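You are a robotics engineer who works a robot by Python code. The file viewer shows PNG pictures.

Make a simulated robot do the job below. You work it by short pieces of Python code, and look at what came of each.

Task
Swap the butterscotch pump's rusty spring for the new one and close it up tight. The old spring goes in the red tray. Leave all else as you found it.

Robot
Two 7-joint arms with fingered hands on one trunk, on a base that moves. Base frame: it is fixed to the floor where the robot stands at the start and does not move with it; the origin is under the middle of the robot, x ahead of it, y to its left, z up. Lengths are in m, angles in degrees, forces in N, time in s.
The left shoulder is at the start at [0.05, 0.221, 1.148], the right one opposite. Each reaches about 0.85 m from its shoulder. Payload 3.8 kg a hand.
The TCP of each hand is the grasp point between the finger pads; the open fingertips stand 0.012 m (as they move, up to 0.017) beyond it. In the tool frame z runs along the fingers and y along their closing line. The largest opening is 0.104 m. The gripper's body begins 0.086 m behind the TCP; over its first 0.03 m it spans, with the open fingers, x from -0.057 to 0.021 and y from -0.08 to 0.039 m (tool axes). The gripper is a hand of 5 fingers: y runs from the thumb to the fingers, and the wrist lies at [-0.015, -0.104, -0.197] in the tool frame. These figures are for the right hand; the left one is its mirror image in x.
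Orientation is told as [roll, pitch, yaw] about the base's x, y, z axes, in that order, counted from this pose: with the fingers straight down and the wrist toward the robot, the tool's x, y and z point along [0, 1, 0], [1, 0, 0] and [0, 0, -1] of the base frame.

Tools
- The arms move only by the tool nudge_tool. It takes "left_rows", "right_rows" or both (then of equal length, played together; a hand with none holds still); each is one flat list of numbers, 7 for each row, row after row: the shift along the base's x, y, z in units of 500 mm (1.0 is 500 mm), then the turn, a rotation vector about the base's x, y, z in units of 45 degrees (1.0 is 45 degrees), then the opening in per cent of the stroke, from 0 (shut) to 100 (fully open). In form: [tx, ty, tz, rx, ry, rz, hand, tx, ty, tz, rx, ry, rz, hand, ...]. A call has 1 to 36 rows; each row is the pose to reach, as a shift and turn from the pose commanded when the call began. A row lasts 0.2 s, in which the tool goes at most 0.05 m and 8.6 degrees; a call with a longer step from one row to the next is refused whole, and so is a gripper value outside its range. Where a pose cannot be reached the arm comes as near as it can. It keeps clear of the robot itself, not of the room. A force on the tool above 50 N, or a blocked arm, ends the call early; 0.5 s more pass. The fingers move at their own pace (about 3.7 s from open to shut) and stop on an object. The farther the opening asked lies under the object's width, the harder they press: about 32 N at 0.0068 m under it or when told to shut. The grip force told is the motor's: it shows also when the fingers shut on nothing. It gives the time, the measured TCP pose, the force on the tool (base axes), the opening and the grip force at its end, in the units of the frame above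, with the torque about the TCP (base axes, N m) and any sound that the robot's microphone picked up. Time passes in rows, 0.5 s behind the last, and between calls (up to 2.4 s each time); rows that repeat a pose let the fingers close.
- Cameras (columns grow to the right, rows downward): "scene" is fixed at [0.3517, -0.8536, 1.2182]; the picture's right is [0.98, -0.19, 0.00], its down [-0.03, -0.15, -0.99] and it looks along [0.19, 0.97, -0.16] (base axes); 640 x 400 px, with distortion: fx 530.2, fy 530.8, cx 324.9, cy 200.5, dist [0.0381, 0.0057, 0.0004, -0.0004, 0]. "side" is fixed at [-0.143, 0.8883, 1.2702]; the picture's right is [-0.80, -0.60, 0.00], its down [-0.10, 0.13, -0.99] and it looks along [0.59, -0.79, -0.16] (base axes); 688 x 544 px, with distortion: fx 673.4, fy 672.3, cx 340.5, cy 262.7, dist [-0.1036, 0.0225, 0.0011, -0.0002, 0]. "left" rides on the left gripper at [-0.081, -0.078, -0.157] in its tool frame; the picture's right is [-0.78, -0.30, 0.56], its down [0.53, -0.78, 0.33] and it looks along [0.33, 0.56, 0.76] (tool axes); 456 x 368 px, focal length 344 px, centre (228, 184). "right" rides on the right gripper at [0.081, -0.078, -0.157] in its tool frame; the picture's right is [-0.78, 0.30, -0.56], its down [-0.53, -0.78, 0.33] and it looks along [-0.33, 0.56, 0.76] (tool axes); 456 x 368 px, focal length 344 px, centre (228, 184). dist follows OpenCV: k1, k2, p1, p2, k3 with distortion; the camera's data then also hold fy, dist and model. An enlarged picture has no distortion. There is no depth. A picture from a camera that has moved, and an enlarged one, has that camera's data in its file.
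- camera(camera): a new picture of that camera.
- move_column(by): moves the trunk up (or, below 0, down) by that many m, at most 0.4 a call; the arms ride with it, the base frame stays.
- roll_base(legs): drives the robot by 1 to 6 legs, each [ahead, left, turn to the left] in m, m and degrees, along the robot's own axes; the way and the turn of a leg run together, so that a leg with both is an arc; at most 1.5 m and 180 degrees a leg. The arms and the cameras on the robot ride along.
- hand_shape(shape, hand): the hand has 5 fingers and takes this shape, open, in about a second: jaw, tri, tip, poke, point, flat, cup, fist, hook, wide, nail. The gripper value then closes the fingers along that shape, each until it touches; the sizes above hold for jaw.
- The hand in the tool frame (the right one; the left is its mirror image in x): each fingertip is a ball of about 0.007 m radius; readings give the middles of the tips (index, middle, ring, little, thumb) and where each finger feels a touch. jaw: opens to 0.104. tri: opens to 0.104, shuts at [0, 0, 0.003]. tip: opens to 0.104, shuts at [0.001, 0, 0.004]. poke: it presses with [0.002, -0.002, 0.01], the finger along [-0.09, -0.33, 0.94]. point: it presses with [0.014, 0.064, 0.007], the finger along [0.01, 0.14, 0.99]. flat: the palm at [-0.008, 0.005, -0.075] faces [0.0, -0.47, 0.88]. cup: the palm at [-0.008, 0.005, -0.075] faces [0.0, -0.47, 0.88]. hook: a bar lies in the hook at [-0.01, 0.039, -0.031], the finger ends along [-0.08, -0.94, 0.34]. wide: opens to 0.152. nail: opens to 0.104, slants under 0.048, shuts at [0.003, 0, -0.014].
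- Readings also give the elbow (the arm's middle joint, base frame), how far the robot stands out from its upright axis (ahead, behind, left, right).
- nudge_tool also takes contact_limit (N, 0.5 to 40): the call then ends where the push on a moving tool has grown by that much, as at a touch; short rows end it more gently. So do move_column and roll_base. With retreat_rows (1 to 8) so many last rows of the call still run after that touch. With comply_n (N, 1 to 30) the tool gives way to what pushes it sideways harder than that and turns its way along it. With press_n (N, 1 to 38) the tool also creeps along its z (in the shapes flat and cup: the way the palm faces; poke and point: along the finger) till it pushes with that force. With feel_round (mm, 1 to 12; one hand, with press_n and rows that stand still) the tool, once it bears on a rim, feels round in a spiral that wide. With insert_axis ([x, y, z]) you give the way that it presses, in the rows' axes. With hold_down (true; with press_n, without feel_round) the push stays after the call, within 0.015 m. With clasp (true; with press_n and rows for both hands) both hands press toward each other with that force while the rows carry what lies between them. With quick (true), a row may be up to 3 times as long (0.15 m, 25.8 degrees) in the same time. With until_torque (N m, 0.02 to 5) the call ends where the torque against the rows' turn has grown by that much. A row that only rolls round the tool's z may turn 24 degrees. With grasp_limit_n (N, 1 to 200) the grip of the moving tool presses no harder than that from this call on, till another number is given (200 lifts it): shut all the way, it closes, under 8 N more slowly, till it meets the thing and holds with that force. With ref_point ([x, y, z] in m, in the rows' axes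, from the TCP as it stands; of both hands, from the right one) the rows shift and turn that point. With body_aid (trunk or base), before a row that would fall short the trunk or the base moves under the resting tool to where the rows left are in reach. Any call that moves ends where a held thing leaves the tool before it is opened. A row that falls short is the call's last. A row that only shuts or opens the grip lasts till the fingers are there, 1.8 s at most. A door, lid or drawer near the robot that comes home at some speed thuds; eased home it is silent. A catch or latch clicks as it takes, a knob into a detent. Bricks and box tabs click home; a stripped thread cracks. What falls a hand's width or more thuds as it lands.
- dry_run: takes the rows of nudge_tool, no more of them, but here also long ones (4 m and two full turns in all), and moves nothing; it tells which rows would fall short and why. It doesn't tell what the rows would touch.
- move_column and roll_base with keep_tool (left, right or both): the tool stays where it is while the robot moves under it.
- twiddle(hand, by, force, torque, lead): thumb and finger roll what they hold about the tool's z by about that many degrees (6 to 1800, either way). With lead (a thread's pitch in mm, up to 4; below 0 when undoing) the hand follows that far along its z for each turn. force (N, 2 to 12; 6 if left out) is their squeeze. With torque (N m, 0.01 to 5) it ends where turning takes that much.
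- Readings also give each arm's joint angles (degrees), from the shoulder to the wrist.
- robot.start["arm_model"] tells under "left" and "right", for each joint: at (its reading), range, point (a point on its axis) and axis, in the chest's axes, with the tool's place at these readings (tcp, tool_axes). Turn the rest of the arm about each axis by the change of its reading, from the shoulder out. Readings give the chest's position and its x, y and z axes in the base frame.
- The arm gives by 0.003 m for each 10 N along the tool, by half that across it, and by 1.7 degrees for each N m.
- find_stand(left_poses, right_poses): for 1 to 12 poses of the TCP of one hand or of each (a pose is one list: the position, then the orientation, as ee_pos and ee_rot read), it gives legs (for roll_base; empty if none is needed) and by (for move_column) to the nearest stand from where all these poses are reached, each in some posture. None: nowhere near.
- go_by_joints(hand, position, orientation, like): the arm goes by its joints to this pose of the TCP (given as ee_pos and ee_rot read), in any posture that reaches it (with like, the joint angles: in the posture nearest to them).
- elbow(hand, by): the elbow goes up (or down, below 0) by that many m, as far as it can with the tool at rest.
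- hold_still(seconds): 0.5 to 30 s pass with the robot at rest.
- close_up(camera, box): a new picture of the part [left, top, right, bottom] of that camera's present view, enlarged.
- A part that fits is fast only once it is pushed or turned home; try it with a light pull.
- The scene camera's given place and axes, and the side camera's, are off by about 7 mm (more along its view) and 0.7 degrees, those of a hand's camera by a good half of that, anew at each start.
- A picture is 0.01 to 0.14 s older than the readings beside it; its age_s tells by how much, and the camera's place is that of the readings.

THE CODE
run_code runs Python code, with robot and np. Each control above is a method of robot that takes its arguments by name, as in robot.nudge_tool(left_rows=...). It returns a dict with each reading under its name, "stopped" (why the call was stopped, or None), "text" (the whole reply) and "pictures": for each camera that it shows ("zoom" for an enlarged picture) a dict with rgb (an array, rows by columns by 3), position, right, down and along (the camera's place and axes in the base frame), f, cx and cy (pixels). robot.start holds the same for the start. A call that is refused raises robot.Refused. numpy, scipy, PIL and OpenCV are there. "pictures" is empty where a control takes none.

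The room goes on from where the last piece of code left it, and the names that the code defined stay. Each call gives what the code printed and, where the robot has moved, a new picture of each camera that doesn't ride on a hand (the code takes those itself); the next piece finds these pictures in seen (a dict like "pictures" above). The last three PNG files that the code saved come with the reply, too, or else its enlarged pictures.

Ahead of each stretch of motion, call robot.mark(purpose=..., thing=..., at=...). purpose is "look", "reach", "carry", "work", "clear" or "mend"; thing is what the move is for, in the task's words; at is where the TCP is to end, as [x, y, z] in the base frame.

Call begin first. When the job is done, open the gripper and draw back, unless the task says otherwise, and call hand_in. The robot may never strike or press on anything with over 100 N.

Request:
begin()

```text
The code runs in /workdir/runs/start0.
time: 0.0
left_ee_pos: [0.574, 0.0869, 1.2225]
left_ee_rot: [0.0, 0.0, 0.0]
left_contact_force: [0.9, -0.6, 0.5]
left_wrist_torque: [-0.01, 0.0, 0.01]
left_grip_width: 0.1037
left_finger_force: 0.1
left_shape: jaw
left_fingertips: [[-0.0059, 0.0587, 0.0032], [0.0105, 0.0591, 0.0038], [0.0273, 0.0596, 0.0005], [0.0434, 0.0567, -0.0202], [-0.0004, -0.0592, 0.0023]]
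left_joint angles: [98.2, 13.7, -38.5, 79.8, 42.3, -115.2, 37.7]
left_elbow: [0.3393, 0.2725, 1.173]
right_ee_pos: [0.3999, -0.3607, 1.1579]
right_ee_rot: [0.1, 0.0, 0.0]
right_contact_force: [0.2, -0.2, 0.6]
right_wrist_torque: [0.02, -0.01, 0.03]
right_grip_width: 0.1037
right_finger_force: 0.1
right_shape: jaw
right_fingertips: [[0.006, 0.0578, 0.0033], [-0.0111, 0.0598, 0.0043], [-0.0278, 0.0596, 0.0002], [-0.0434, 0.0574, -0.0192], [0.0, -0.0593, 0.0017]]
right_joint angles: [47.4, 110.8, -8.7, 121.4, 105.0, -74.3, 27.3]
right_elbow: [0.0129, -0.4914, 1.2443]
trunk travel left (down, up): [-0.226, 0.231]
robot x, y, heading: [0.0023, 0.0006, 0.2]
stands out: [0.65, 0.316, 0.348, 0.571]
chest position: [0.0108, -0.0002, 1.1533]
chest axes: [[0.9901, 0.0, -0.1402], [0.0, 1.0, 0.0001], [0.1402, -0.0001, 0.9901]]
at 0 s; pictures: scene, side
```

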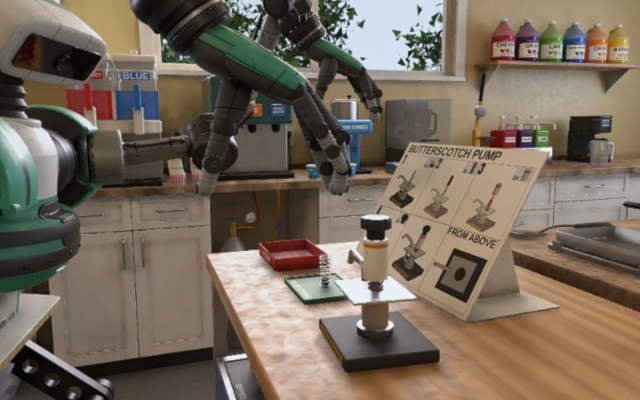

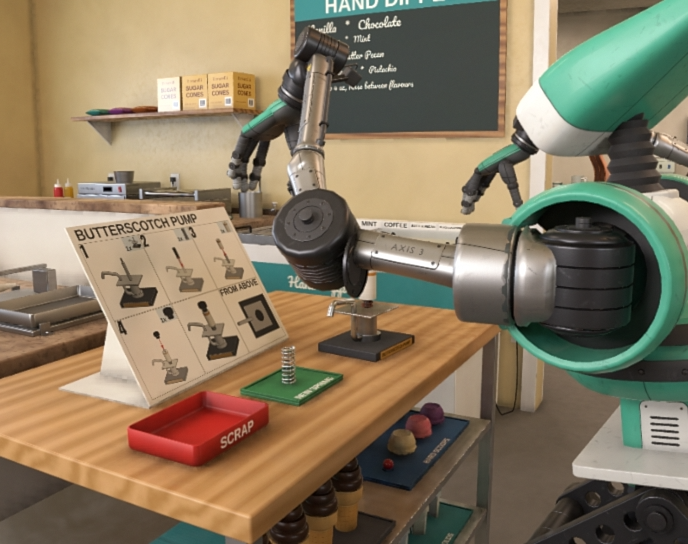

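```python
from PIL import Image
def sv(p,name):
    Image.fromarray(np.asarray(p['rgb']).astype(np.uint8)).save(name)
r=robot.close_up(camera='side',box=[60,200,300,410]); z1=r['pictures']['zoom']; sv(z1,'a.png'); print(r['text'])
r=robot.close_up(camera='scene',box=[370,135,560,325]); z2=r['pictures']['zoom']; sv(z2,'b.png')
r=robot.close_up(camera='scene',box=[300,200,460,380]); z3=r['pictures']['zoom']; sv(z3,'c.png')
print({k:v for k,v in z3.items() if k!='rgb'}, z3['rgb'].shape)
print(robot.start.keys()); print(robot.start['arm_model'])
```

```text
2.52 times; it has an f, cx and cy of its own
{'position': array([ 0.3517, -0.8536,  1.2182]), 'right': array([ 0.9818, -0.1899,  0.    ]), 'down': array([-0.0296, -0.1532, -0.9878]), 'along': array([ 0.1875,  0.9698, -0.156 ]), 'f': 1175.8, 'cx': 198.1, 'cy': 0.9, 'age_s': 0.087} (397, 640, 3)
dict_keys(['stopped', 'text', 'time', 'left_ee_pos', 'left_ee_rot', 'left_contact_force', 'left_wrist_torque', 'left_grip_width', 'left_finger_force', 'left_shape', 'left_fingertips', 'left_joint angles', 'left_elbow', 'right_ee_pos', 'right_ee_rot', 'right_contact_force', 'right_wrist_torque', 'right_grip_width', 'right_finger_force', 'right_shape', 'right_fingertips', 'right_joint angles', 'right_elbow', 'trunk travel left (down, up)', 'robot x, y, heading', 'stands out', 'chest position', 'chest axes', 'pictures', 'arm_model'])
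{'left': {'at': [98.18, 13.7, -38.54, 79.78, 42.34, -115.17, 37.72], 'range': [[-66.0, 170.0], [-23.0, 147.0], [-147.0, 147.0], [2.0, 144.0], [-164.0, 164.0], [-115.0, 115.0], [-172.0, 172.0]], 'point': [[0.0397, 0.1522, 0.0002], [0.0397, 0.2212, 0.0002], [0.124, 0.2419, 0.0123], [0.3215, 0.2725, 0.0641], [0.3708, 0.2244, 0.1487], [0.4165, 0.1009, 0.3287], [0.4554, 0.1009, 0.2899]], 'axis': [[0.0, -1.0, 0.0001], [-0.1424, 0.0001, 0.9898], [-0.9616, -0.2369, -0.1384], [0.2721, -0.7599, -0.5903], [-0.2047, 0.5537, -0.8072], [-0.4322, -0.791, -0.433], [-0.7078, 0.0, 0.7064]], 'slides': [False, False, False, False, False, False, False], 'tcp': [0.5476, 0.0859, 0.1481], 'tool_axes': [[0.0, 1.0, -0.0001], [0.9901, 0.0, 0.1402], [0.1402, -0.0001, -0.9901]]}, 'right': {'at': [47.38, 110.78, -8.68, 121.39, 105.05, -74.27, 27.32], 'range': [[-66.0, 170.0], [-23.0, 147.0], [-147.0, 147.0], [2.0, 144.0], [-164.0, 164.0], [-115.0, 115.0], [-172.0, 172.0]], 'point': [[0.0397, -0.152, 0.0002], [0.0397, -0.221, 0.0002], [0.0168, -0.3029, 0.0213], [-0.0137, -0.4956, 0.0891], [0.0751, -0.4737, 0.1484], [0.2527, -0.3753, 0.2408], [0.2916, -0.3753, 0.202]], 'axis': [[0.0, -1.0, 0.0001], [-0.6769, -0.0001, -0.736], [-0.2612, -0.9349, 0.2403], [-0.5781, 0.3509, 0.7367], [0.796, 0.4412, 0.4144], [0.3235, -0.8887, 0.3248], [0.7083, -0.0001, -0.706]], 'slides': [False, False, False, False, False, False, False], 'tcp': [0.3838, -0.3603, 0.0603], 'tool_axes': [[0.0005, 1.0, 0.0003], [0.99, -0.0005, 0.1408], [0.1408, 0.0003, -0.99]]}}
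at 0 s; pictures: a.png, b.png, c.png
```

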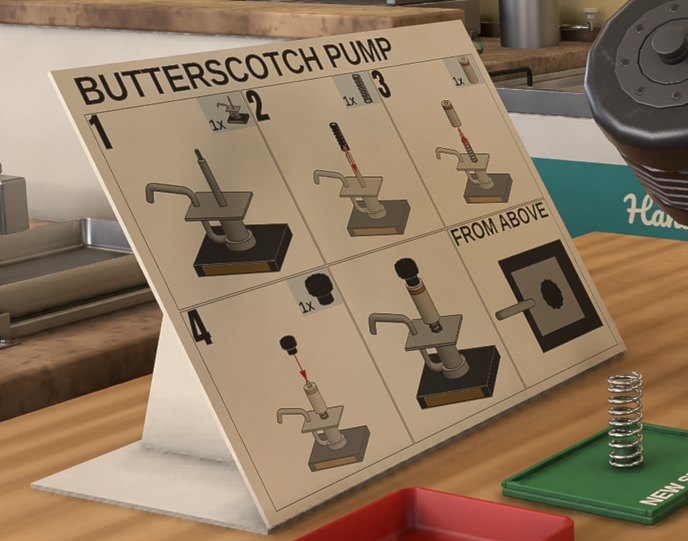

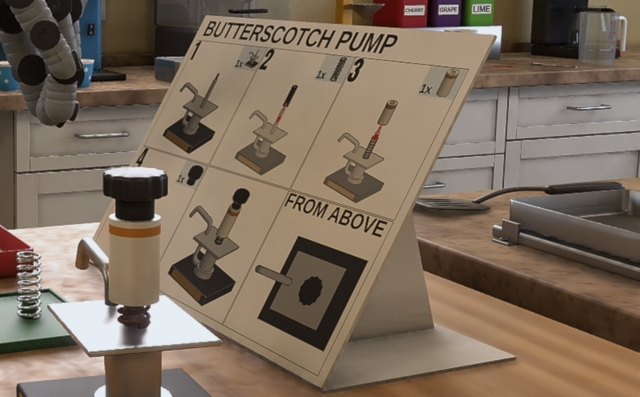

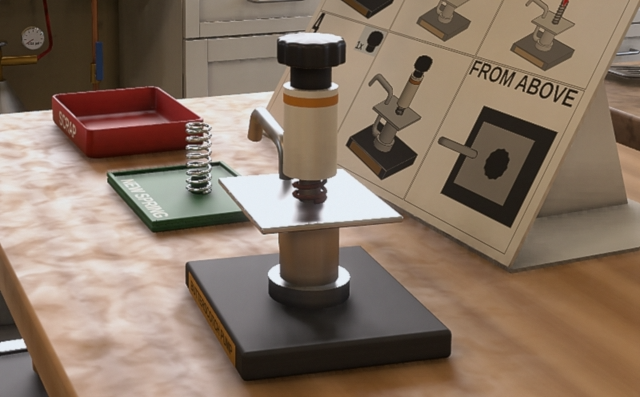

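```python
r=robot.close_up(camera='side',box=[140,220,255,310]); sv(r['pictures']['zoom'],'a.png'); print(r['text'])
r=robot.close_up(camera='side',box=[120,295,240,390]); sv(r['pictures']['zoom'],'b.png')
r=robot.close_up(camera='scene',box=[330,205,420,310]); zp=r['pictures']['zoom']; sv(zp,'c.png'); print(r['text'])
```

```text
5.89 times; it has an f, cx and cy of its own
3.79 times; it has an f, cx and cy of its own
at 0 s; pictures: a.png, b.png, c.png
```

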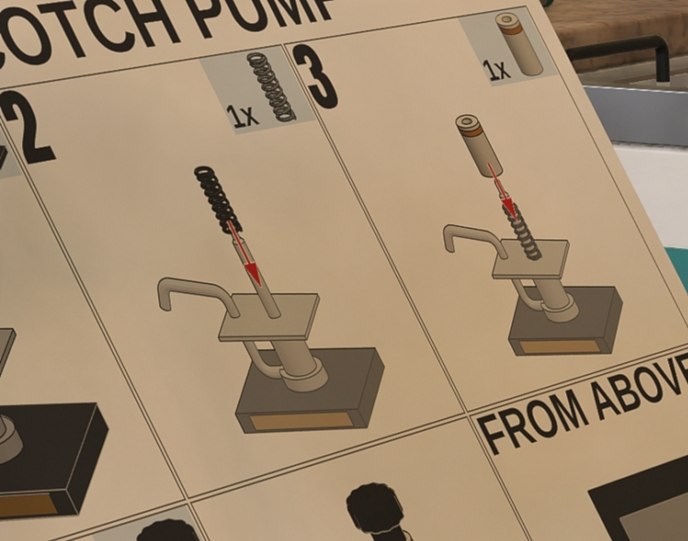

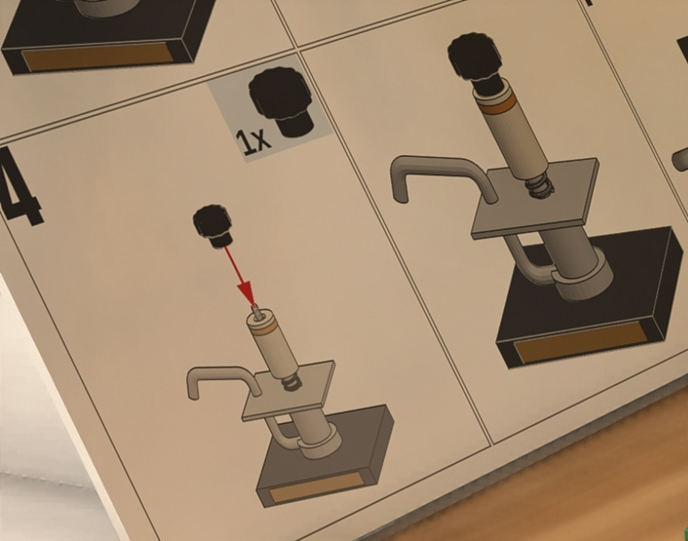

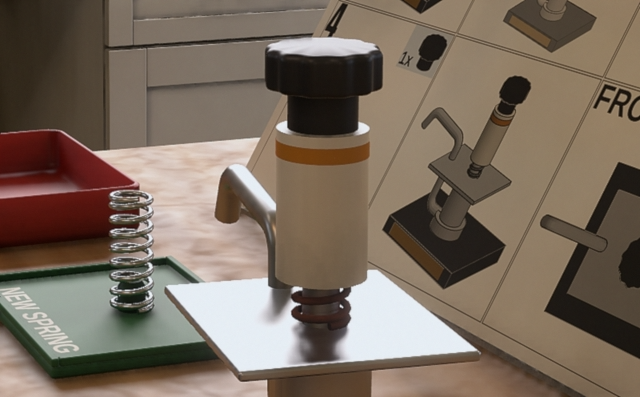

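```python
r=robot.camera(camera='left'); L0=r['pictures']['left']; sv(L0,'a.png'); print(r['text'])
r=robot.camera(camera='right'); R0=r['pictures']['right']; sv(R0,'b.png')
r=robot.close_up(camera='side',box=[300,260,430,370]); zs=r['pictures']['zoom']; sv(zs,'c.png'); print(r['text'])
for p in (L0,R0): print({k:v for k,v in p.items() if k!='rgb'})
```

```text
taken
4.90 times; it has an f, cx and cy of its own
{'position': array([0.4951, 0.0039, 1.3794]), 'right': array([-0.2965, -0.776 , -0.5568]), 'down': array([-0.7762,  0.5354, -0.3328]), 'along': array([ 0.5563,  0.3335, -0.7611]), 'f': 344.1, 'cx': 228.0, 'cy': 184.0, 'age_s': 0.088}
{'position': array([ 0.3223, -0.2812,  1.3172]), 'right': array([ 0.2947, -0.777 ,  0.5562]), 'down': array([-0.7774, -0.5333, -0.3333]), 'along': array([ 0.5557, -0.3342, -0.7613]), 'f': 344.1, 'cx': 228.0, 'cy': 184.0, 'age_s': 0.079}
at 0 s; pictures: a.png, b.png, c.png
```

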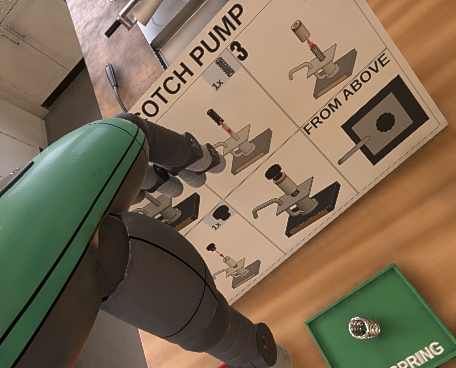

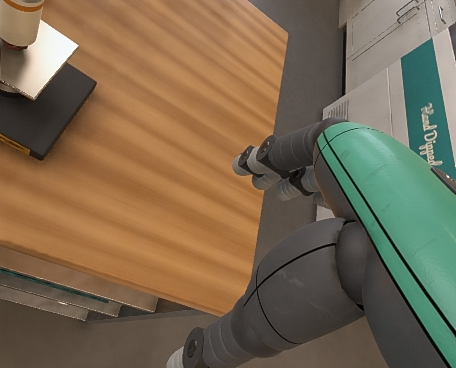

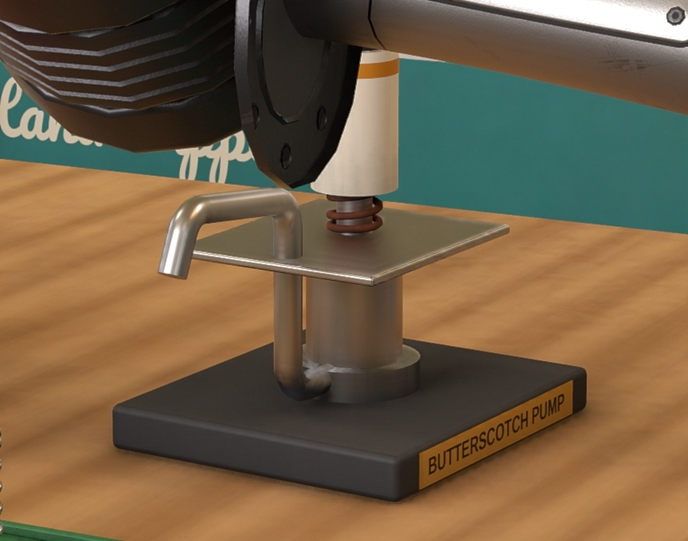

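```python
def ray(p,u,v):
    d=np.array(p['along'])+np.array(p['right'])*(u-p['cx'])/p['f']+np.array(p['down'])*(v-p['cy'])/p.get('fy',p['f'])
    return np.array(p['position'],float), d/np.linalg.norm(d)
def tri(*rays):
    A=np.zeros((3,3));b=np.zeros(3)
    for o,d in rays:
        M=np.eye(3)-np.outer(d,d);A+=M;b+=M@o
    x=np.linalg.solve(A,b)
    return x,[round(float(np.linalg.norm(np.cross(x-o,d))),4) for o,d in rays]
def onz(r,z):
    o,d=r; return o+d*(z-o[2])/d[2]
def proj(p,X):
    q=np.array(X)-p['position']; z=q@p['along']
    return np.array([p['cx']+p['f']*(q@p['right'])/z,p['cy']+p['f']*(q@p['down'])/z])
np.set_printoptions(precision=4,suppress=True)
print('sleeve bottom',tri(ray(zp,321,279),ray(zs,354,190)))
print('spring bottom',tri(ray(zp,321,320),ray(zs,354,230)))
# plate corners
for n,a,b in [('xm yp',(165,287),(374,279)),('xm ym',(241,374),(509,226)),('xp yp',(374,270),(180,250))]:
    print(n,tri(ray(zp,*a),ray(zs,*b)))
print('xm ym w/ right', tri(ray(zp,241,374),ray(zs,509,226),ray(R0,34,99)))
print('xp ym w/ right', tri(ray(zp,481,352),ray(R0,79,45)))
r=robot.close_up(camera='side',box=[235,330,350,415]); zg=r['pictures']['zoom']; sv(zg,'a.png')
r=robot.close_up(camera='scene',box=[250,230,360,310]); zh=r['pictures']['zoom']; sv(zh,'b.png')
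r=robot.close_up(camera='left',box=[300,255,456,368]); zl=r['pictures']['zoom']; sv(zl,'c.png')
```

```text
sleeve bottom (array([ 0.5628, -0.1473,  0.9909]), [0.0021, 0.0021])
spring bottom (array([ 0.5629, -0.1478,  0.9749]), [0.0021, 0.0021])
xm yp (array([ 0.5148, -0.091 ,  0.9735]), [0.0026, 0.0026])
xm ym (array([ 0.5205, -0.1942,  0.9733]), [0.0026, 0.0026])
xp yp (array([ 0.6028, -0.0876,  0.9734]), [0.0014, 0.0014])
xm ym w/ right (array([ 0.5218, -0.1982,  0.9737]), [0.0039, 0.0026, 0.0022])
xp ym w/ right (array([ 0.6101, -0.1959,  0.9759]), [0.0032, 0.0032])
at 0 s; pictures: a.png, b.png, c.png
```

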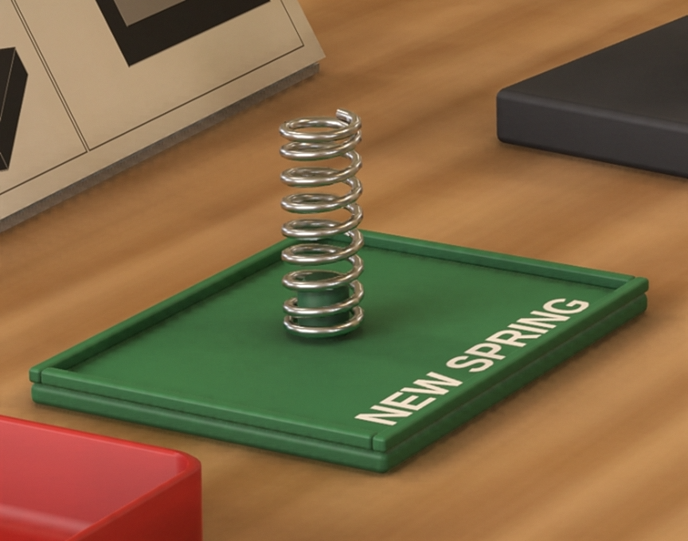

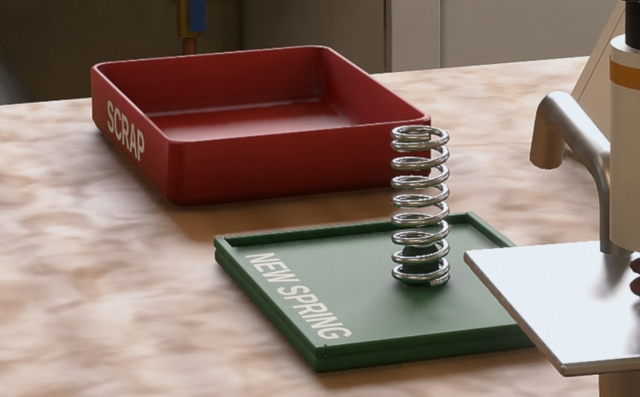

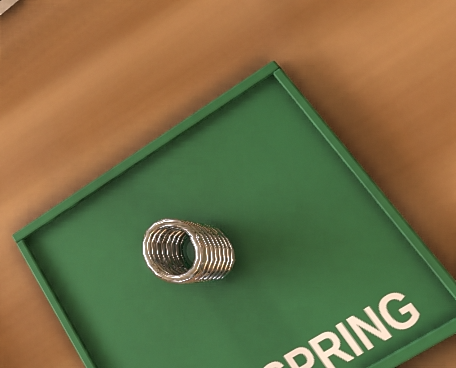

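```python
print('spring top',tri(ray(zl,171,251),ray(zg,321,125),ray(zh,420,134)))
print('spring bot',tri(ray(zl,210,255),ray(zg,323,325),ray(zh,421,275)))
print('g xp yp',tri(ray(zl,13,236),ray(zg,30,371),ray(zh,470,212)))
print('g xp ym',tri(ray(zl,275,62),ray(zg,322,222)))
print('g xm yp',tri(ray(zg,386,441),ray(zh,215,237)))
print('g xm ym',tri(ray(zg,648,281),ray(zh,316,350)))
print('g xm ym bottom',tri(ray(zg,646,308),ray(zh,317,372)))
r=robot.close_up(camera='side',box=[110,370,290,480]); zr=r['pictures']['zoom']; sv(zr,'a.png')
r=robot.close_up(camera='scene',box=[170,70,400,215]); zf1=r['pictures']['zoom']; sv(zf1,'b.png')
r=robot.close_up(camera='right',box=[0,0,200,170]); zR=r['pictures']['zoom']; sv(zR,'c.png')
```

```text
spring top (array([0.5401, 0.1051, 0.9573]), [0.0013, 0.0032, 0.003])
spring bot (array([0.5399, 0.1047, 0.9014]), [0.0018, 0.0036, 0.0025])
g xp yp (array([0.5765, 0.181 , 0.9025]), [0.0017, 0.0026, 0.0037])
g xp ym (array([0.5975, 0.0405, 0.9038]), [0.0021, 0.0021])
g xm yp (array([0.4675, 0.1661, 0.9033]), [0.0032, 0.0032])
g xm ym (array([0.4876, 0.0291, 0.9027]), [0.0034, 0.0034])
g xm ym bottom (array([0.4881, 0.0291, 0.8947]), [0.0036, 0.0036])
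at 0 s; pictures: a.png, b.png, c.png
```

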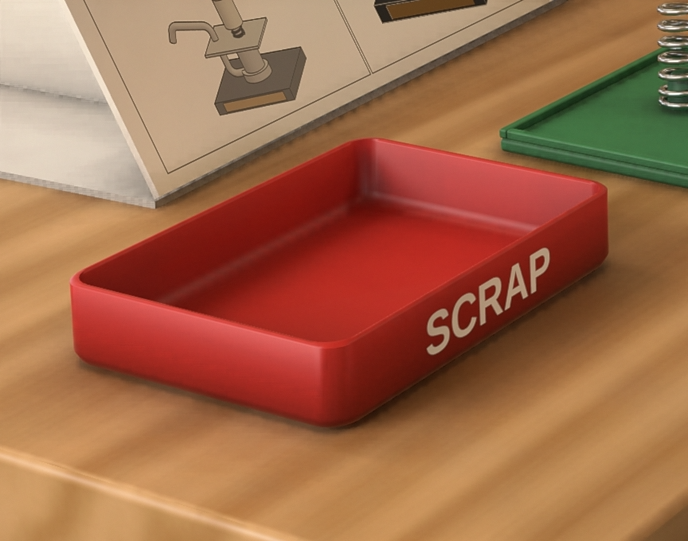

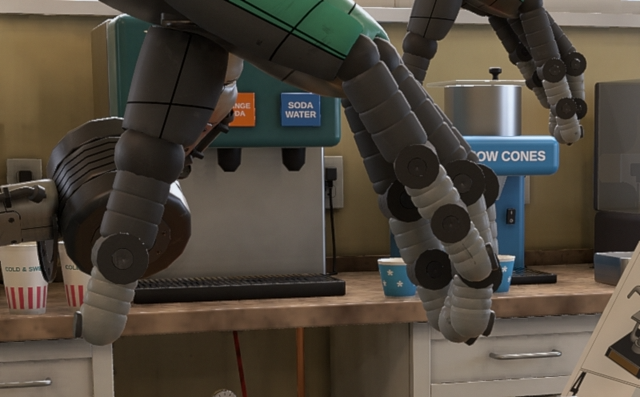

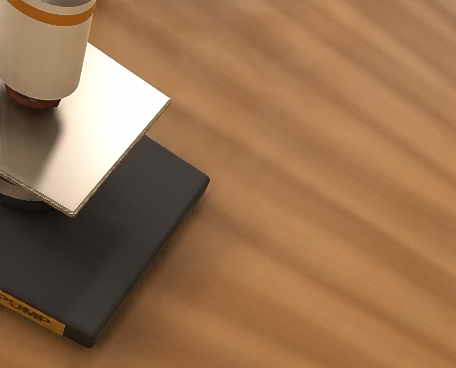

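```python
from scipy.optimize import least_squares
from scipy.spatial.transform import Rotation as Rot
def camR(p): return np.array([p['right'],p['down'],p['along']],float).T
def corr(p,c):
    R=camR(p); q=dict(p); q['position']=np.array(p['position'])+R@c[:3]
    R2=R@Rot.from_rotvec(c[3:]).as_matrix(); q['right'],q['down'],q['along']=R2.T; return q
OBS={
 'sp_top':[('left',zl,171,251),('side',zg,321,125),('scene',zh,420,134)],
 'sp_bot':[('side',zg,323,325),('scene',zh,421,275)],
 'g1':[('left',zl,13,236),('side',zg,30,371),('scene',zh,470,212)],
 'g3':[('side',zg,386,441),('scene',zh,215,237)],
 'g4':[('side',zg,648,281),('scene',zh,316,350)],
 'p1':[('scene',zp,165,287),('side',zs,374,279)],
 'p2':[('scene',zp,241,374),('side',zs,509,226),('right',zR,74,213)],
 'p3':[('scene',zp,481,352),('right',zR,171,99)],
 'b1':[('scene',z3,241,352),('side',zs,586,371),('right',zR,90,335)],
 'b2':[('scene',z3,451,331),('right',zR,209,177)],
 'b3':[('scene',z3,186,263),('side',zs,401,462)],
 'slb':[('scene',zp,321,278),('side',zs,354,188)],
}
CAMS=['scene','side','left','right']
def bundle(OBS,extra=None):
    names=list(OBS); X0=[tri(*[ray(p,u,v) for c,p,u,v in OBS[n]])[0] for n in names]
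    sig={'scene':[.004,.004,.007]+[np.radians(.45)]*3,'side':[.004,.004,.007]+[np.radians(.45)]*3,'left':[.0022,.0022,.004]+[np.radians(.25)]*3,'right':[.0022,.0022,.004]+[np.radians(.25)]*3}
    def f(x):
        C={c:x[6*i:6*i+6] for i,c in enumerate(CAMS)}; X=x[24:].reshape(-1,3); r=[]
        for c in CAMS: r+=list(C[c]/sig[c])
        for n,Xi in zip(names,X):
            for c,p,u,v in OBS[n]: r+=list((proj(corr(p,C[c]),Xi)-[u,v])/2.0)
        if extra: r+=list(extra(C,dict(zip(names,X))))
        return np.array(r)
    s=least_squares(f,np.r_[np.zeros(24),np.ravel(X0)],x_scale=0.001)
    cov=np.linalg.inv(s.jac.T@s.jac); sd=np.sqrt(np.diag(cov))[24:].reshape(-1,3)
    return {c:s.x[6*i:6*i+6] for i,c in enumerate(CAMS)},dict(zip(names,s.x[24:].reshape(-1,3))),dict(zip(names,sd)),s
C,P,SD,s=bundle(OBS)
print(C,s.cost)
for n in P: print(n,P[n],SD[n])
ax=P['slb'][:2]
def atax(p,u,v,ax):
    o,d=ray(p,u,v); t=((ax-o[:2])@d[:2])/(d[:2]@d[:2]); return o+t*d
zpc=corr(zp,C['scene'])
for n,u0,u1,v in [('knob top',266,383,49),('knob head bot',266,383,87),('neck',288,359,110),('sleeve top',276,370,130),('sleeve bot',276,367,278),('spring',292,352,296),('rod',303,340,305),('plate',292,352,321)]:
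    a,b=atax(zpc,u0,v,ax),atax(zpc,u1,v,ax); print(n,(a+b)/2,np.linalg.norm(a-b))
zrc=corr(zr,C['side']); zhc=corr(zh,C['scene'])
for a,b in [((72,280),(325,46)),((335,348),(91,66)),((608,183),(172,143)),((365,138),(432,118))]: print('red',tri(ray(zrc,*a),ray(zhc,*b)))
print('spout top',tri(ray(zpc,236,165),ray(corr(zs,C['side']),195,196)), 'spout base',tri(ray(zpc,281,286),ray(corr(zs,C['side']),288,256)))
print('card', onz(ray(zrc,157,206),0.893), onz(ray(corr(z2,C['scene']),325,390),0.893), tri(ray(corr(z1,C['side']),460,20),ray(corr(z2,C['scene']),495,35)), tri(ray(corr(z1,C['side']),51,71),ray(corr(z2,C['scene']),208,15)))
r=robot.find_stand(left_poses=[[0.563,-0.148,1.02,0,0,-35],[0.563,-0.148,1.13,0,0,-35],[0.54,0.105,0.945,0,0,-20],[0.51,0.29,0.95,0,0,0]],right_poses=[[0.563,-0.148,1.065,0,0,0],[0.563,-0.148,1.14,0,0,0],[0.52,-0.32,0.92,0,0,0]]); print(r['text'])
```

```text
{'scene': array([ 0.001 , -0.0013,  0.0009,  0.0037,  0.0027, -0.0007]), 'side': array([ 0.0004, -0.0006, -0.0016,  0.0023,  0.0033,  0.002 ]), 'left': array([ 0.0002, -0.0003,  0.0012, -0.0004,  0.0006, -0.0009]), 'right': array([-0.0004,  0.0004, -0.0004, -0.0002, -0.0005, -0.0002])} 1.7634484144306173
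sp_top [0.5407 0.1023 0.9617] [0.0027 0.0024 0.004 ]
sp_bot [0.5412 0.1025 0.9058] [0.0028 0.0025 0.0042]
g1 [0.5772 0.1778 0.907 ] [0.003  0.0026 0.0043]
g3 [0.4692 0.1618 0.9073] [0.0028 0.0027 0.0041]
g4 [0.4888 0.0244 0.907 ] [0.0026 0.0025 0.004 ]
p1 [ 0.5154 -0.0972  0.9777] [0.0025 0.0027 0.0038]
p2 [ 0.5206 -0.2002  0.9777] [0.0025 0.0027 0.0038]
p3 [ 0.6104 -0.1964  0.9783] [0.0031 0.003  0.004 ]
b1 [ 0.501  -0.2293  0.9154] [0.0025 0.0026 0.0041]
b2 [ 0.6313 -0.2252  0.9152] [0.0034 0.003  0.0045]
b3 [ 0.495  -0.0851  0.9143] [0.0026 0.0028 0.004 ]
slb [ 0.563  -0.1539  0.9958] [0.0026 0.0027 0.0038]
knob top [ 0.5626 -0.1544  1.0831] 0.04277424427571081
knob head bot [ 0.5628 -0.1545  1.0689] 0.04289892253386567
neck [ 0.5627 -0.1541  1.0601] 0.02609538038818443
sleeve top [ 0.5626 -0.1542  1.0526] 0.034595502213722415
sleeve bot [ 0.5629 -0.1543  0.996 ] 0.03388555903789563
spring [ 0.5633 -0.1542  0.9889] 0.0223795569265667
rod [ 0.5632 -0.154   0.9854] 0.013813150307680844
plate [ 0.5634 -0.1542  0.9792] 0.022423772722680417
red (array([0.5525, 0.4053, 0.9266]), [0.0004, 0.0004])
red (array([0.4373, 0.39  , 0.9265]), [0.0011, 0.0011])
red (array([0.4608, 0.2369, 0.9279]), [0.0014, 0.0014])
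red (array([0.5756, 0.2534, 0.9272]), [0.0007, 0.0007])
spout top (array([ 0.5577, -0.0437,  1.0128]), [0.0002, 0.0002]) spout base (array([ 0.5608, -0.1061,  0.9782]), [0.0, 0.0])
card [0.6539 0.2936 0.893 ] [ 0.7387 -0.0877  0.893 ] (array([ 0.8713, -0.0791,  1.1645]), [0.0025, 0.0025]) (array([0.7891, 0.3311, 1.1637]), [0.0016, 0.0016])
legs: [[0.075, 0.0, 0.0]]
by: 0.0
at 0 s; pictures: scene, side
```

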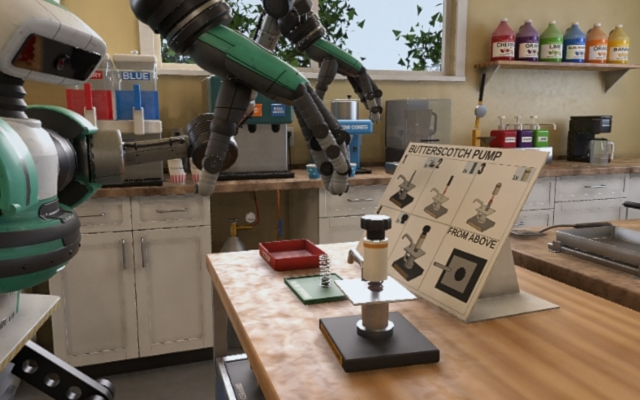

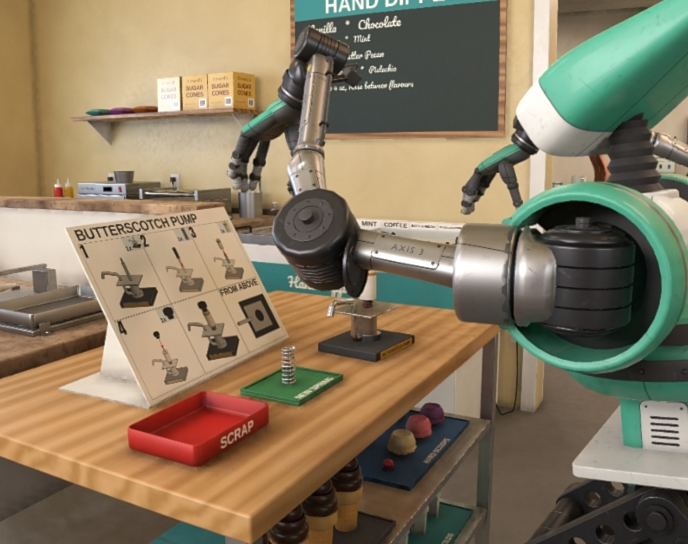

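```python
AM=robot.start['arm_model']; R00=np.array([[0,1,0],[1,0,0],[0,0,-1.]]).T
def Rof(rpy): return Rot.from_euler('xyz',rpy,degrees=True).as_matrix()@R00
def fk(h,q,cp,ca):
    m=AM[h]; R=np.eye(3); t=np.zeros(3); pts=[]
    for i in range(7):
        p=np.array(m['point'][i]); a=np.array(m['axis'][i]); a=a/np.linalg.norm(a)
        pts.append(R@p+t)
        Ri=Rot.from_rotvec(a*np.radians(q[i]-m['at'][i])).as_matrix()
        t=R@(p-Ri@p)+t; R=R@Ri
    A=np.array(ca).T; cp=np.array(cp)
    return cp+A@(R@np.array(m['tcp'])+t), A@R@np.array(m['tool_axes']).T, [cp+A@p for p in pts]
S0=robot.start; cp0=np.array(S0['chest position']); ca0=S0['chest axes']
print(fk('left',S0['left_joint angles'],cp0,ca0))
def ik(h,pos,rpy,q0,cp,ca,w=0.00003):
    Rt=Rof(rpy); rg=np.array(AM[h]['range'])
    def f(q):
        p,R,_=fk(h,q,cp,ca); return np.r_[p-pos,0.3*Rot.from_matrix(R@Rt.T).as_rotvec(),w*(q-q0)]
    s=least_squares(f,np.clip(q0,rg[:,0]+1.1,rg[:,1]-1.1),bounds=(rg[:,0]+1,rg[:,1]-1))
    return s.x,np.linalg.norm(s.fun[:6]),fk(h,s.x,cp,ca)[2][3]
for dz in (0,0.12,0.2):
  print('dz',dz)
  for h,pos,yaw in [('left',[0.563,-0.154,1.02],-35),('left',[0.563,-0.154,1.13],-35),('left',[0.563,-0.154,1.13],-55),('left',[0.54,0.102,0.95],-35),('left',[0.51,0.32,0.95],0),('right',[0.563,-0.154,1.075],0),('right',[0.563,-0.154,1.14],0),('right',[0.52,-0.32,0.92],0)]:
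    q,e,el=ik(h,np.array(pos),[0,0,yaw],np.array(S0[h+'_joint angles']),cp0+[0,0,dz],ca0); print(h,pos,yaw,q.round(0),round(e,4),el.round(3))
for lp,rp in [([[0.563,-0.154,1.02,0,0,-35]],None),([[0.563,-0.154,1.13,0,0,-35]],None),([[0.54,0.105,0.945,0,0,-35]],None),([[0.51,0.32,0.95,0,0,0]],None),(None,[[0.563,-0.154,1.075,0,0,0],[0.563,-0.154,1.14,0,0,0]]),(None,[[0.52,-0.32,0.92,0,0,0]])]:
    k={}
    if lp:k['left_poses']=lp
    if rp:k['right_poses']=rp
    print(k,robot.find_stand(**k)['text'].replace('\n',' '))
```

```text
(array([0.5737, 0.0859, 1.2236]), array([[-0.0002,  1.    ,  0.0008],
       [ 1.    ,  0.0002,  0.0001],
       [ 0.0001,  0.0008, -1.    ]]), [array([0.0501, 0.152 , 1.1479]), array([0.0501, 0.221 , 1.148 ]), array([0.1353, 0.2417, 1.1481]), array([0.3381, 0.2723, 1.1718]), array([0.3987, 0.2242, 1.2488]), array([0.469 , 0.1008, 1.4207]), array([0.5021, 0.1008, 1.3768])])
dz 0
left [0.563, -0.154, 1.02] -35 [ 80.  -5. -53.  73.  41. -85.  25.] 0.0 [0.331 0.172 1.076]
left [0.563, -0.154, 1.13] -35 [ 93. -10. -46.  63.  45. -92.  21.] 0.0 [0.334 0.147 1.146]
left [0.563, -0.154, 1.13] -55 [ 93. -11. -41.  58.  54. -90.  -1.] 0.0 [0.334 0.146 1.145]
left [0.54, 0.102, 0.95] -35 [ 55.  35. -37. 107.  53. -84.  12.] 0.0 [0.249 0.375 0.997]
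left [0.51, 0.32, 0.95] 0 [ 28.  38.   2. 118.  38. -96.  15.] 0.0 [0.156 0.404 0.944]
right [0.563, -0.154, 1.075] 0 [-25. 146.  40. 104. 100. -49.  59.] 0.0 [ 0.208 -0.369  1.347]
right [0.563, -0.154, 1.14] 0 [-22. 146.  44.  98. 107. -57.  51.] 0.0 [ 0.196 -0.367  1.356]
right [0.52, -0.32, 0.92] 0 [ 43.  72. -33. 115.  56. -68.  37.] 0.0 [ 0.13  -0.494  1.075]
dz 0.12
left [0.563, -0.154, 1.02] -35 [ 69.  -2. -60.  73.  36. -73.  26.] 0.0 [0.312 0.187 1.14 ]
left [0.563, -0.154, 1.13] -35 [ 79.  -5. -54.  73.  41. -84.  25.] 0.0 [0.329 0.174 1.191]
left [0.563, -0.154, 1.13] -55 [ 78.  -5. -49.  68.  51. -81.   1.] 0.0 [0.329 0.173 1.189]
left [0.54, 0.102, 0.95] -35 [ 48.  39. -48. 103.  48. -65.  11.] 0.0 [0.219 0.389 1.097]
left [0.51, 0.32, 0.95] 0 [ 52.  76. -59. 113.  48. -52.  46.] 0.0 [0.126 0.498 1.21 ]
right [0.563, -0.154, 1.075] 0 [-38. 146.  37. 108.  78. -42.  77.] 0.0 [ 0.248 -0.37   1.426]
right [0.563, -0.154, 1.14] 0 [-30. 146.  38. 107.  91. -45.  67.] 0.0 [ 0.224 -0.37   1.452]
right [0.52, -0.32, 0.92] 0 [ 31.  66. -37. 108.  43. -55.  39.] 0.0 [ 0.123 -0.482  1.154]
dz 0.2
left [0.563, -0.154, 1.02] -35 [ 63.  -2. -64.  68.  32. -64.  26.] 0.0 [0.297 0.187 1.193]
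left [0.563, -0.154, 1.13] -35 [ 72.  -2. -59.  74.  37. -76.  26.] 0.0 [0.318 0.185 1.233]
left [0.563, -0.154, 1.13] -55 [ 71.  -3. -53.  69.  49. -74.  -0.] 0.0 [0.317 0.184 1.231]
left [0.54, 0.102, 0.95] -35 [ 45.  38. -54.  95.  45. -54.  11.] 0.0 [0.21  0.384 1.163]
left [0.51, 0.32, 0.95] 0 [ 42.  70. -58. 105.  38. -45.  49.] 0.0 [0.132 0.486 1.252]
right [0.563, -0.154, 1.075] 0 [-50. 146.  38. 107.  61. -40.  88.] 0.0001 [ 0.277 -0.369  1.46 ]
right [0.563, -0.154, 1.14] 0 [-40. 146.  37. 108.  75. -41.  79.] 0.0 [ 0.254 -0.37   1.499]
right [0.52, -0.32, 0.92] 0 [ 26.  59. -39.  99.  35. -47.  39.] 0.0 [ 0.122 -0.462  1.197]
{'left_poses': [[0.563, -0.154, 1.02, 0, 0, -35]]} legs: [[0.075, 0.0, 0.0]] by: 0.0
{'left_poses': [[0.563, -0.154, 1.13, 0, 0, -35]]} legs: [[0.075, -0.075, 0.0]] by: 0.0
{'left_poses': [[0.54, 0.105, 0.945, 0, 0, -35]]} legs: [] by: 0.0
{'left_poses': [[0.51, 0.32, 0.95, 0, 0, 0]]} legs: [] by: 0.0
{'right_poses': [[0.563, -0.154, 1.075, 0, 0, 0], [0.563, -0.154, 1.14, 0, 0, 0]]} legs: [] by: 0.0
{'right_poses': [[0.52, -0.32, 0.92, 0, 0, 0]]} legs: [] by: 0.0
at 0 s; pictures: scene, side
```

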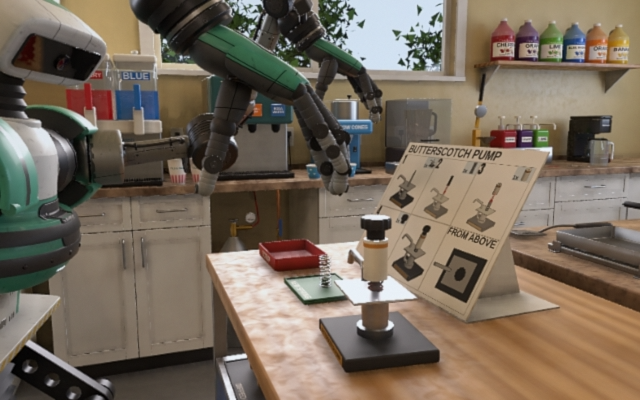

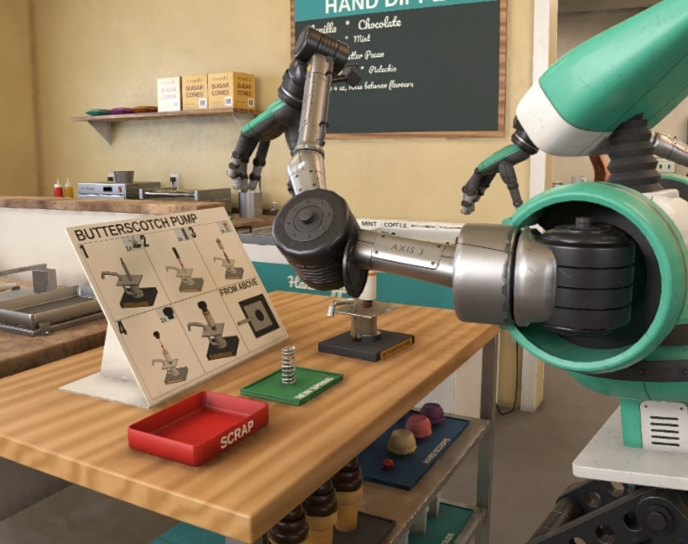

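```python
def rows_to(h,poses,S=S0,op=100):
    p0=np.array(S[h+'_ee_pos']); R0_=Rof(S[h+'_ee_rot']); out=[]
    for P_ in poses:
        rv=Rot.from_matrix(Rof(P_[3:6])@R0_.T).as_rotvec(degrees=True)/45
        out+=list((np.array(P_[:3])-p0)/0.5)+list(rv)+[op]
    return [float(x) for x in out]
for y in (-20,-40,-60):
    r=robot.dry_run(left_rows=rows_to('left',[[0.563,-0.154,1.14,0,0,y],[0.563,-0.154,1.025,0,0,y],[0.563,-0.154,1.13,0,0,y],[0.51,0.32,0.96,0,0,y/2],[0.54,0.102,1.0,0,0,y],[0.54,0.102,0.95,0,0,y],[0.563,-0.154,1.14,0,0,y]])); print('L',y,r['text'])
for y in (0,30):
    r=robot.dry_run(right_rows=rows_to('right',[[0.563,-0.154,1.14,0,0,y],[0.563,-0.154,1.025,0,0,y],[0.563,-0.154,1.13,0,0,y],[0.52,-0.32,0.92,0,0,y],[0.563,-0.154,1.13,0,0,y]])); print('R',y,r['text'])
r=robot.dry_run(left_rows=rows_to('left',[[0.35,0.55,1.15,0,0,0]]*4),right_rows=rows_to('right',[[0.563,-0.154,1.14,0,0,30],[0.54,0.102,1.05,0,0,40],[0.54,0.102,0.95,0,0,40],[0.51,0.29,0.96,0,0,60]])); print('R',r['text'])
```

```text
L -20 every row is in reach
left fingertips at the last pose, as now bent (base frame): [[0.615, -0.181, 1.137], [0.622, -0.165, 1.136], [0.629, -0.149, 1.14], [0.631, -0.134, 1.159], [0.507, -0.135, 1.138]]
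L -40 every row is in reach
left fingertips at the last pose, as now bent (base frame): [[0.603, -0.197, 1.137], [0.615, -0.185, 1.136], [0.627, -0.172, 1.14], [0.634, -0.159, 1.159], [0.518, -0.117, 1.138]]
L -60 every row is in reach
left fingertips at the last pose, as now bent (base frame): [[0.587, -0.208, 1.137], [0.602, -0.201, 1.136], [0.617, -0.193, 1.14], [0.629, -0.183, 1.159], [0.533, -0.104, 1.138]]
R 0 every row is in reach
right fingertips at the last pose, as now bent (base frame): [[0.62, -0.148, 1.128], [0.621, -0.165, 1.127], [0.621, -0.182, 1.131], [0.619, -0.197, 1.15], [0.503, -0.154, 1.129]]
R 30 every row is in reach
right fingertips at the last pose, as now bent (base frame): [[0.61, -0.12, 1.128], [0.619, -0.134, 1.127], [0.628, -0.149, 1.131], [0.633, -0.162, 1.15], [0.511, -0.183, 1.129]]
R every row is in reach
left fingertips at the last pose, as now bent (base frame): [[0.408, 0.543, 1.147], [0.409, 0.56, 1.146], [0.41, 0.577, 1.15], [0.407, 0.592, 1.169], [0.291, 0.549, 1.148]]
right fingertips at the last pose, as now bent (base frame): [[0.533, 0.343, 0.958], [0.549, 0.336, 0.957], [0.563, 0.327, 0.961], [0.575, 0.318, 0.98], [0.48, 0.239, 0.959]]
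at 0 s; pictures: scene, side
```

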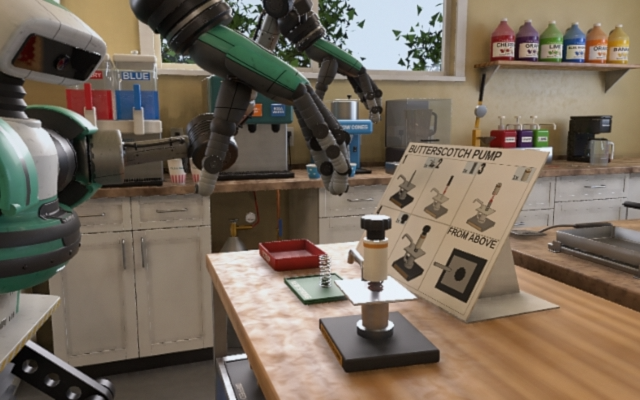

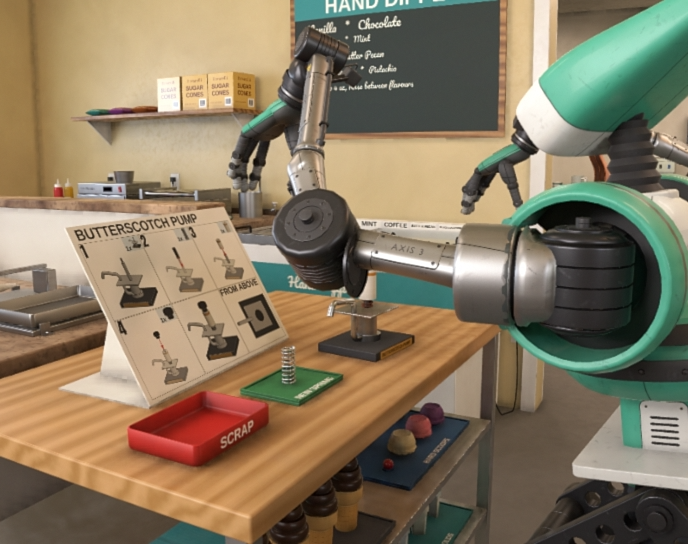

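```python
from scipy.interpolate import PchipInterpolator
ST=dict(S0)
def upd(r,show=None):
    for k,v in r.items():
        if k not in('pictures',): ST[k]=v
    if show:
        print('\n'.join(l for l in r['text'].split('\n') if not l.startswith(('left_' if show=='right' else 'right_' if show=='left' else '~','trunk','robot x','stands','chest axes'))))
    return r
def pct(w): return float(np.clip(w/0.104*100,0,100))
def path_rows(h,wps,rpy=None,op0=None,op1=None,step=0.035,n=None,rel=False,opspan=(0,1)):
    p0=np.array(ST[h+'_ee_pos']); W=np.array([np.zeros(3)]+[np.array(w,float)-(0 if rel else p0) for w in wps])
    d=np.r_[0,np.cumsum(np.maximum(np.linalg.norm(np.diff(W,axis=0),axis=1),1e-6))]
    f=PchipInterpolator(d,W); ss=np.linspace(0,d[-1],400); Q=f(ss); al=np.r_[0,np.cumsum(np.linalg.norm(np.diff(Q,axis=0),axis=1)+1e-12)]
    rv=np.zeros(3) if rpy is None else Rot.from_matrix(Rof(rpy)@Rof(ST[h+'_ee_rot']).T).as_rotvec(degrees=True)
    if n is None: n=int(max(2,np.ceil(1.35*al[-1]/step),np.ceil(1.35*np.linalg.norm(rv)/7.5)))
    out=[]
    for i in range(1,n+1):
        t=i/n; e=0.3*t+0.7*(3*t*t-2*t**3); p=f(np.interp(e*al[-1],al,ss))
        o=op0 if op1 is None else op0+(op1-op0)*np.clip((t-opspan[0])/(opspan[1]-opspan[0]),0,1)
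        out+=list(p/0.5)+list(rv*e/45)+[o]
    return [float(x) for x in out]
def tips(h):
    return np.array(ST[h+'_ee_pos'])+np.array(ST[h+'_fingertips'])@Rof(ST[h+'_ee_rot']).T
def zoom(cam,box,name=None):
    p=robot.close_up(camera=cam,box=[int(b) for b in box])['pictures']['zoom']
    if name: sv(p,name)
    return p
def cam(c,name=None):
    p=robot.camera(camera=c)['pictures'][c]
    if name: sv(p,name)
    return p
robot.mark(purpose='reach',thing="the pump's knob",at=[0.563,-0.154,1.076])
upd(robot.hand_shape(shape='tip',hand='right'),'right')
r=upd(robot.nudge_tool(right_rows=path_rows('right',[[0.53,-0.195,1.145],[0.563,-0.154,1.112]],[0,0,0],100,pct(0.07),step=0.045)),'right')
R1=cam('right','a.png'); S1=dict(ST)
zs1=zoom('scene',[310,165,440,255],'b.png')
```

```text
time: 0.9
right_ee_pos: [0.3998, -0.3607, 1.158]
right_ee_rot: [0.1, 0.0, 0.0]
right_contact_force: [-0.2, 0.8, -0.1]
right_wrist_torque: [0.04, -0.01, 0.02]
right_grip_width: 0.1034
right_finger_force: 0.0
right_shape: tip
right_fingertips: [[0.0009, 0.0584, 0.0032], [-0.0089, -0.0039, -0.0419], [-0.025, -0.0082, -0.05], [-0.0366, -0.0097, -0.055], [0.0, -0.0593, 0.0017]]
right_joint angles: [47.4, 110.8, -8.7, 121.4, 105.0, -74.3, 27.3]
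right_elbow: [0.0129, -0.4914, 1.2443]
chest position: [0.0107, -0.0002, 1.1533]
time: 3.2
right_ee_pos: [0.5645, -0.1533, 1.1128]
right_ee_rot: [0.1, 0.1, 0.0]
right_contact_force: [-0.3, -0.4, -0.4]
right_wrist_torque: [0.05, 0.01, -0.01]
right_grip_width: 0.0652
right_finger_force: 0.1
right_shape: tip
right_fingertips: [[0.0009, 0.0426, 0.0042], [-0.009, -0.0036, -0.0468], [-0.0243, -0.0066, -0.0553], [-0.0351, -0.0075, -0.0624], [0.0001, -0.0422, 0.0022]]
right_joint angles: [-30.6, 140.5, 52.6, 100.6, 96.8, -60.7, 55.7]
right_elbow: [0.2156, -0.3905, 1.3241]
right joints allow a turn about the tool's z of: [40.0, -100.0]
chest position: [0.0111, -0.0002, 1.1531]
at 3 s; pictures: scene, side, a.png, b.png
```

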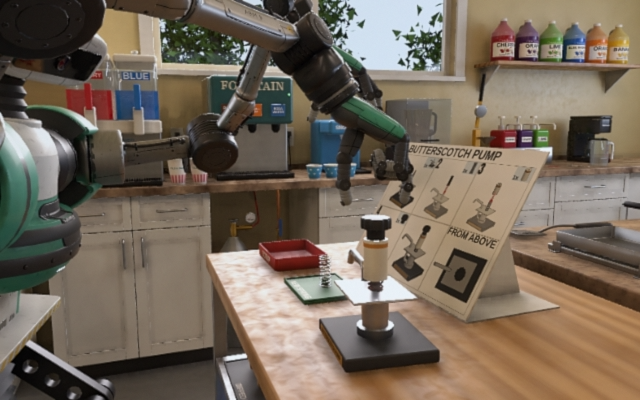

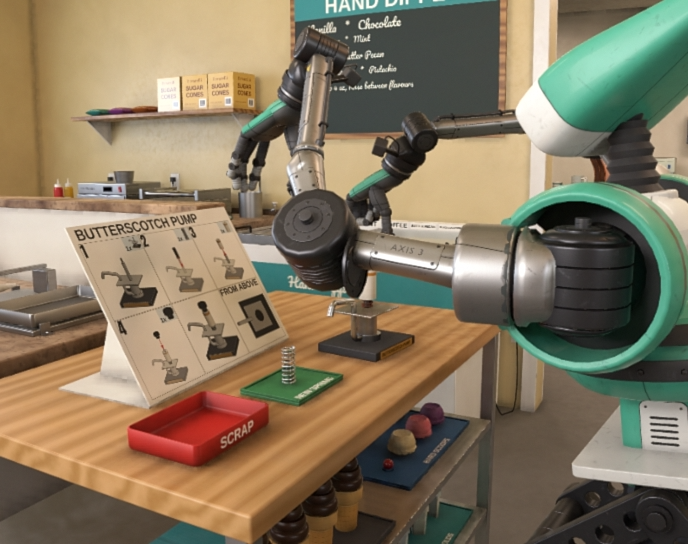

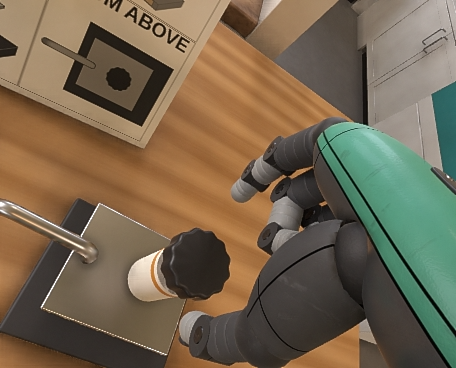

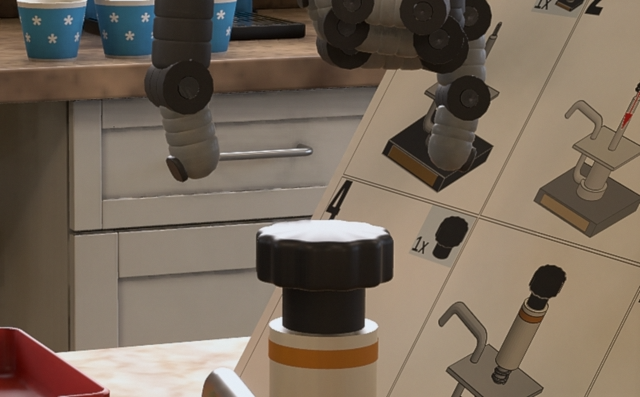

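```python
from PIL import ImageDraw
def circ(c,r,n=60): 
    t=np.linspace(0,2*np.pi,n); return np.array(c)+r*np.c_[np.cos(t),np.sin(t),0*t]
def overlay(p,name,curves=(),balls=(),sc=2):
    im=Image.fromarray(np.asarray(p['rgb']).astype(np.uint8)); im=im.resize((im.width*sc,im.height*sc),Image.BICUBIC); d=ImageDraw.Draw(im)
    for cv in curves:
        d.line([tuple((proj(p,X)+0.0)*sc) for X in cv],fill=(0,255,0),width=1)
    for X,r_ in balls:
        u=proj(p,X)*sc; rr=r_*p['f']/((X-p['position'])@p['along'])*sc; d.ellipse([u[0]-rr,u[1]-rr,u[0]+rr,u[1]+rr],outline=(255,0,255))
    im.save(name)
T=tips('right'); print(T)
zk=zoom('right',[110,160,290,350]); 
kc=[circ([0.5628,-0.1543,z],r) for z,r in [(1.0831,.0214),(1.0526,.017),(0.996,.017)]]
overlay(corr(zk,C['right']),'a.png',kc,[(T[0],.007),(T[4],.007)])
overlay(corr(zs1,C['scene']),'b.png',kc,[(T[0],.007),(T[4],.007)])
zk2=zoom('right',[0,180,220,368]); overlay(corr(zk2,C['right']),'c.png',[[P['p1'],P['p2'],P['p3'],P['p1']+P['p3']-P['p2'],P['p1']]])
```

```text
[[ 0.6071 -0.1524  1.1085]
 [ 0.561  -0.1624  1.1596]
 [ 0.558  -0.1777  1.1681]
 [ 0.5571 -0.1885  1.1752]
 [ 0.5223 -0.1532  1.1107]]
at 3 s; pictures: a.png, b.png, c.png
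```

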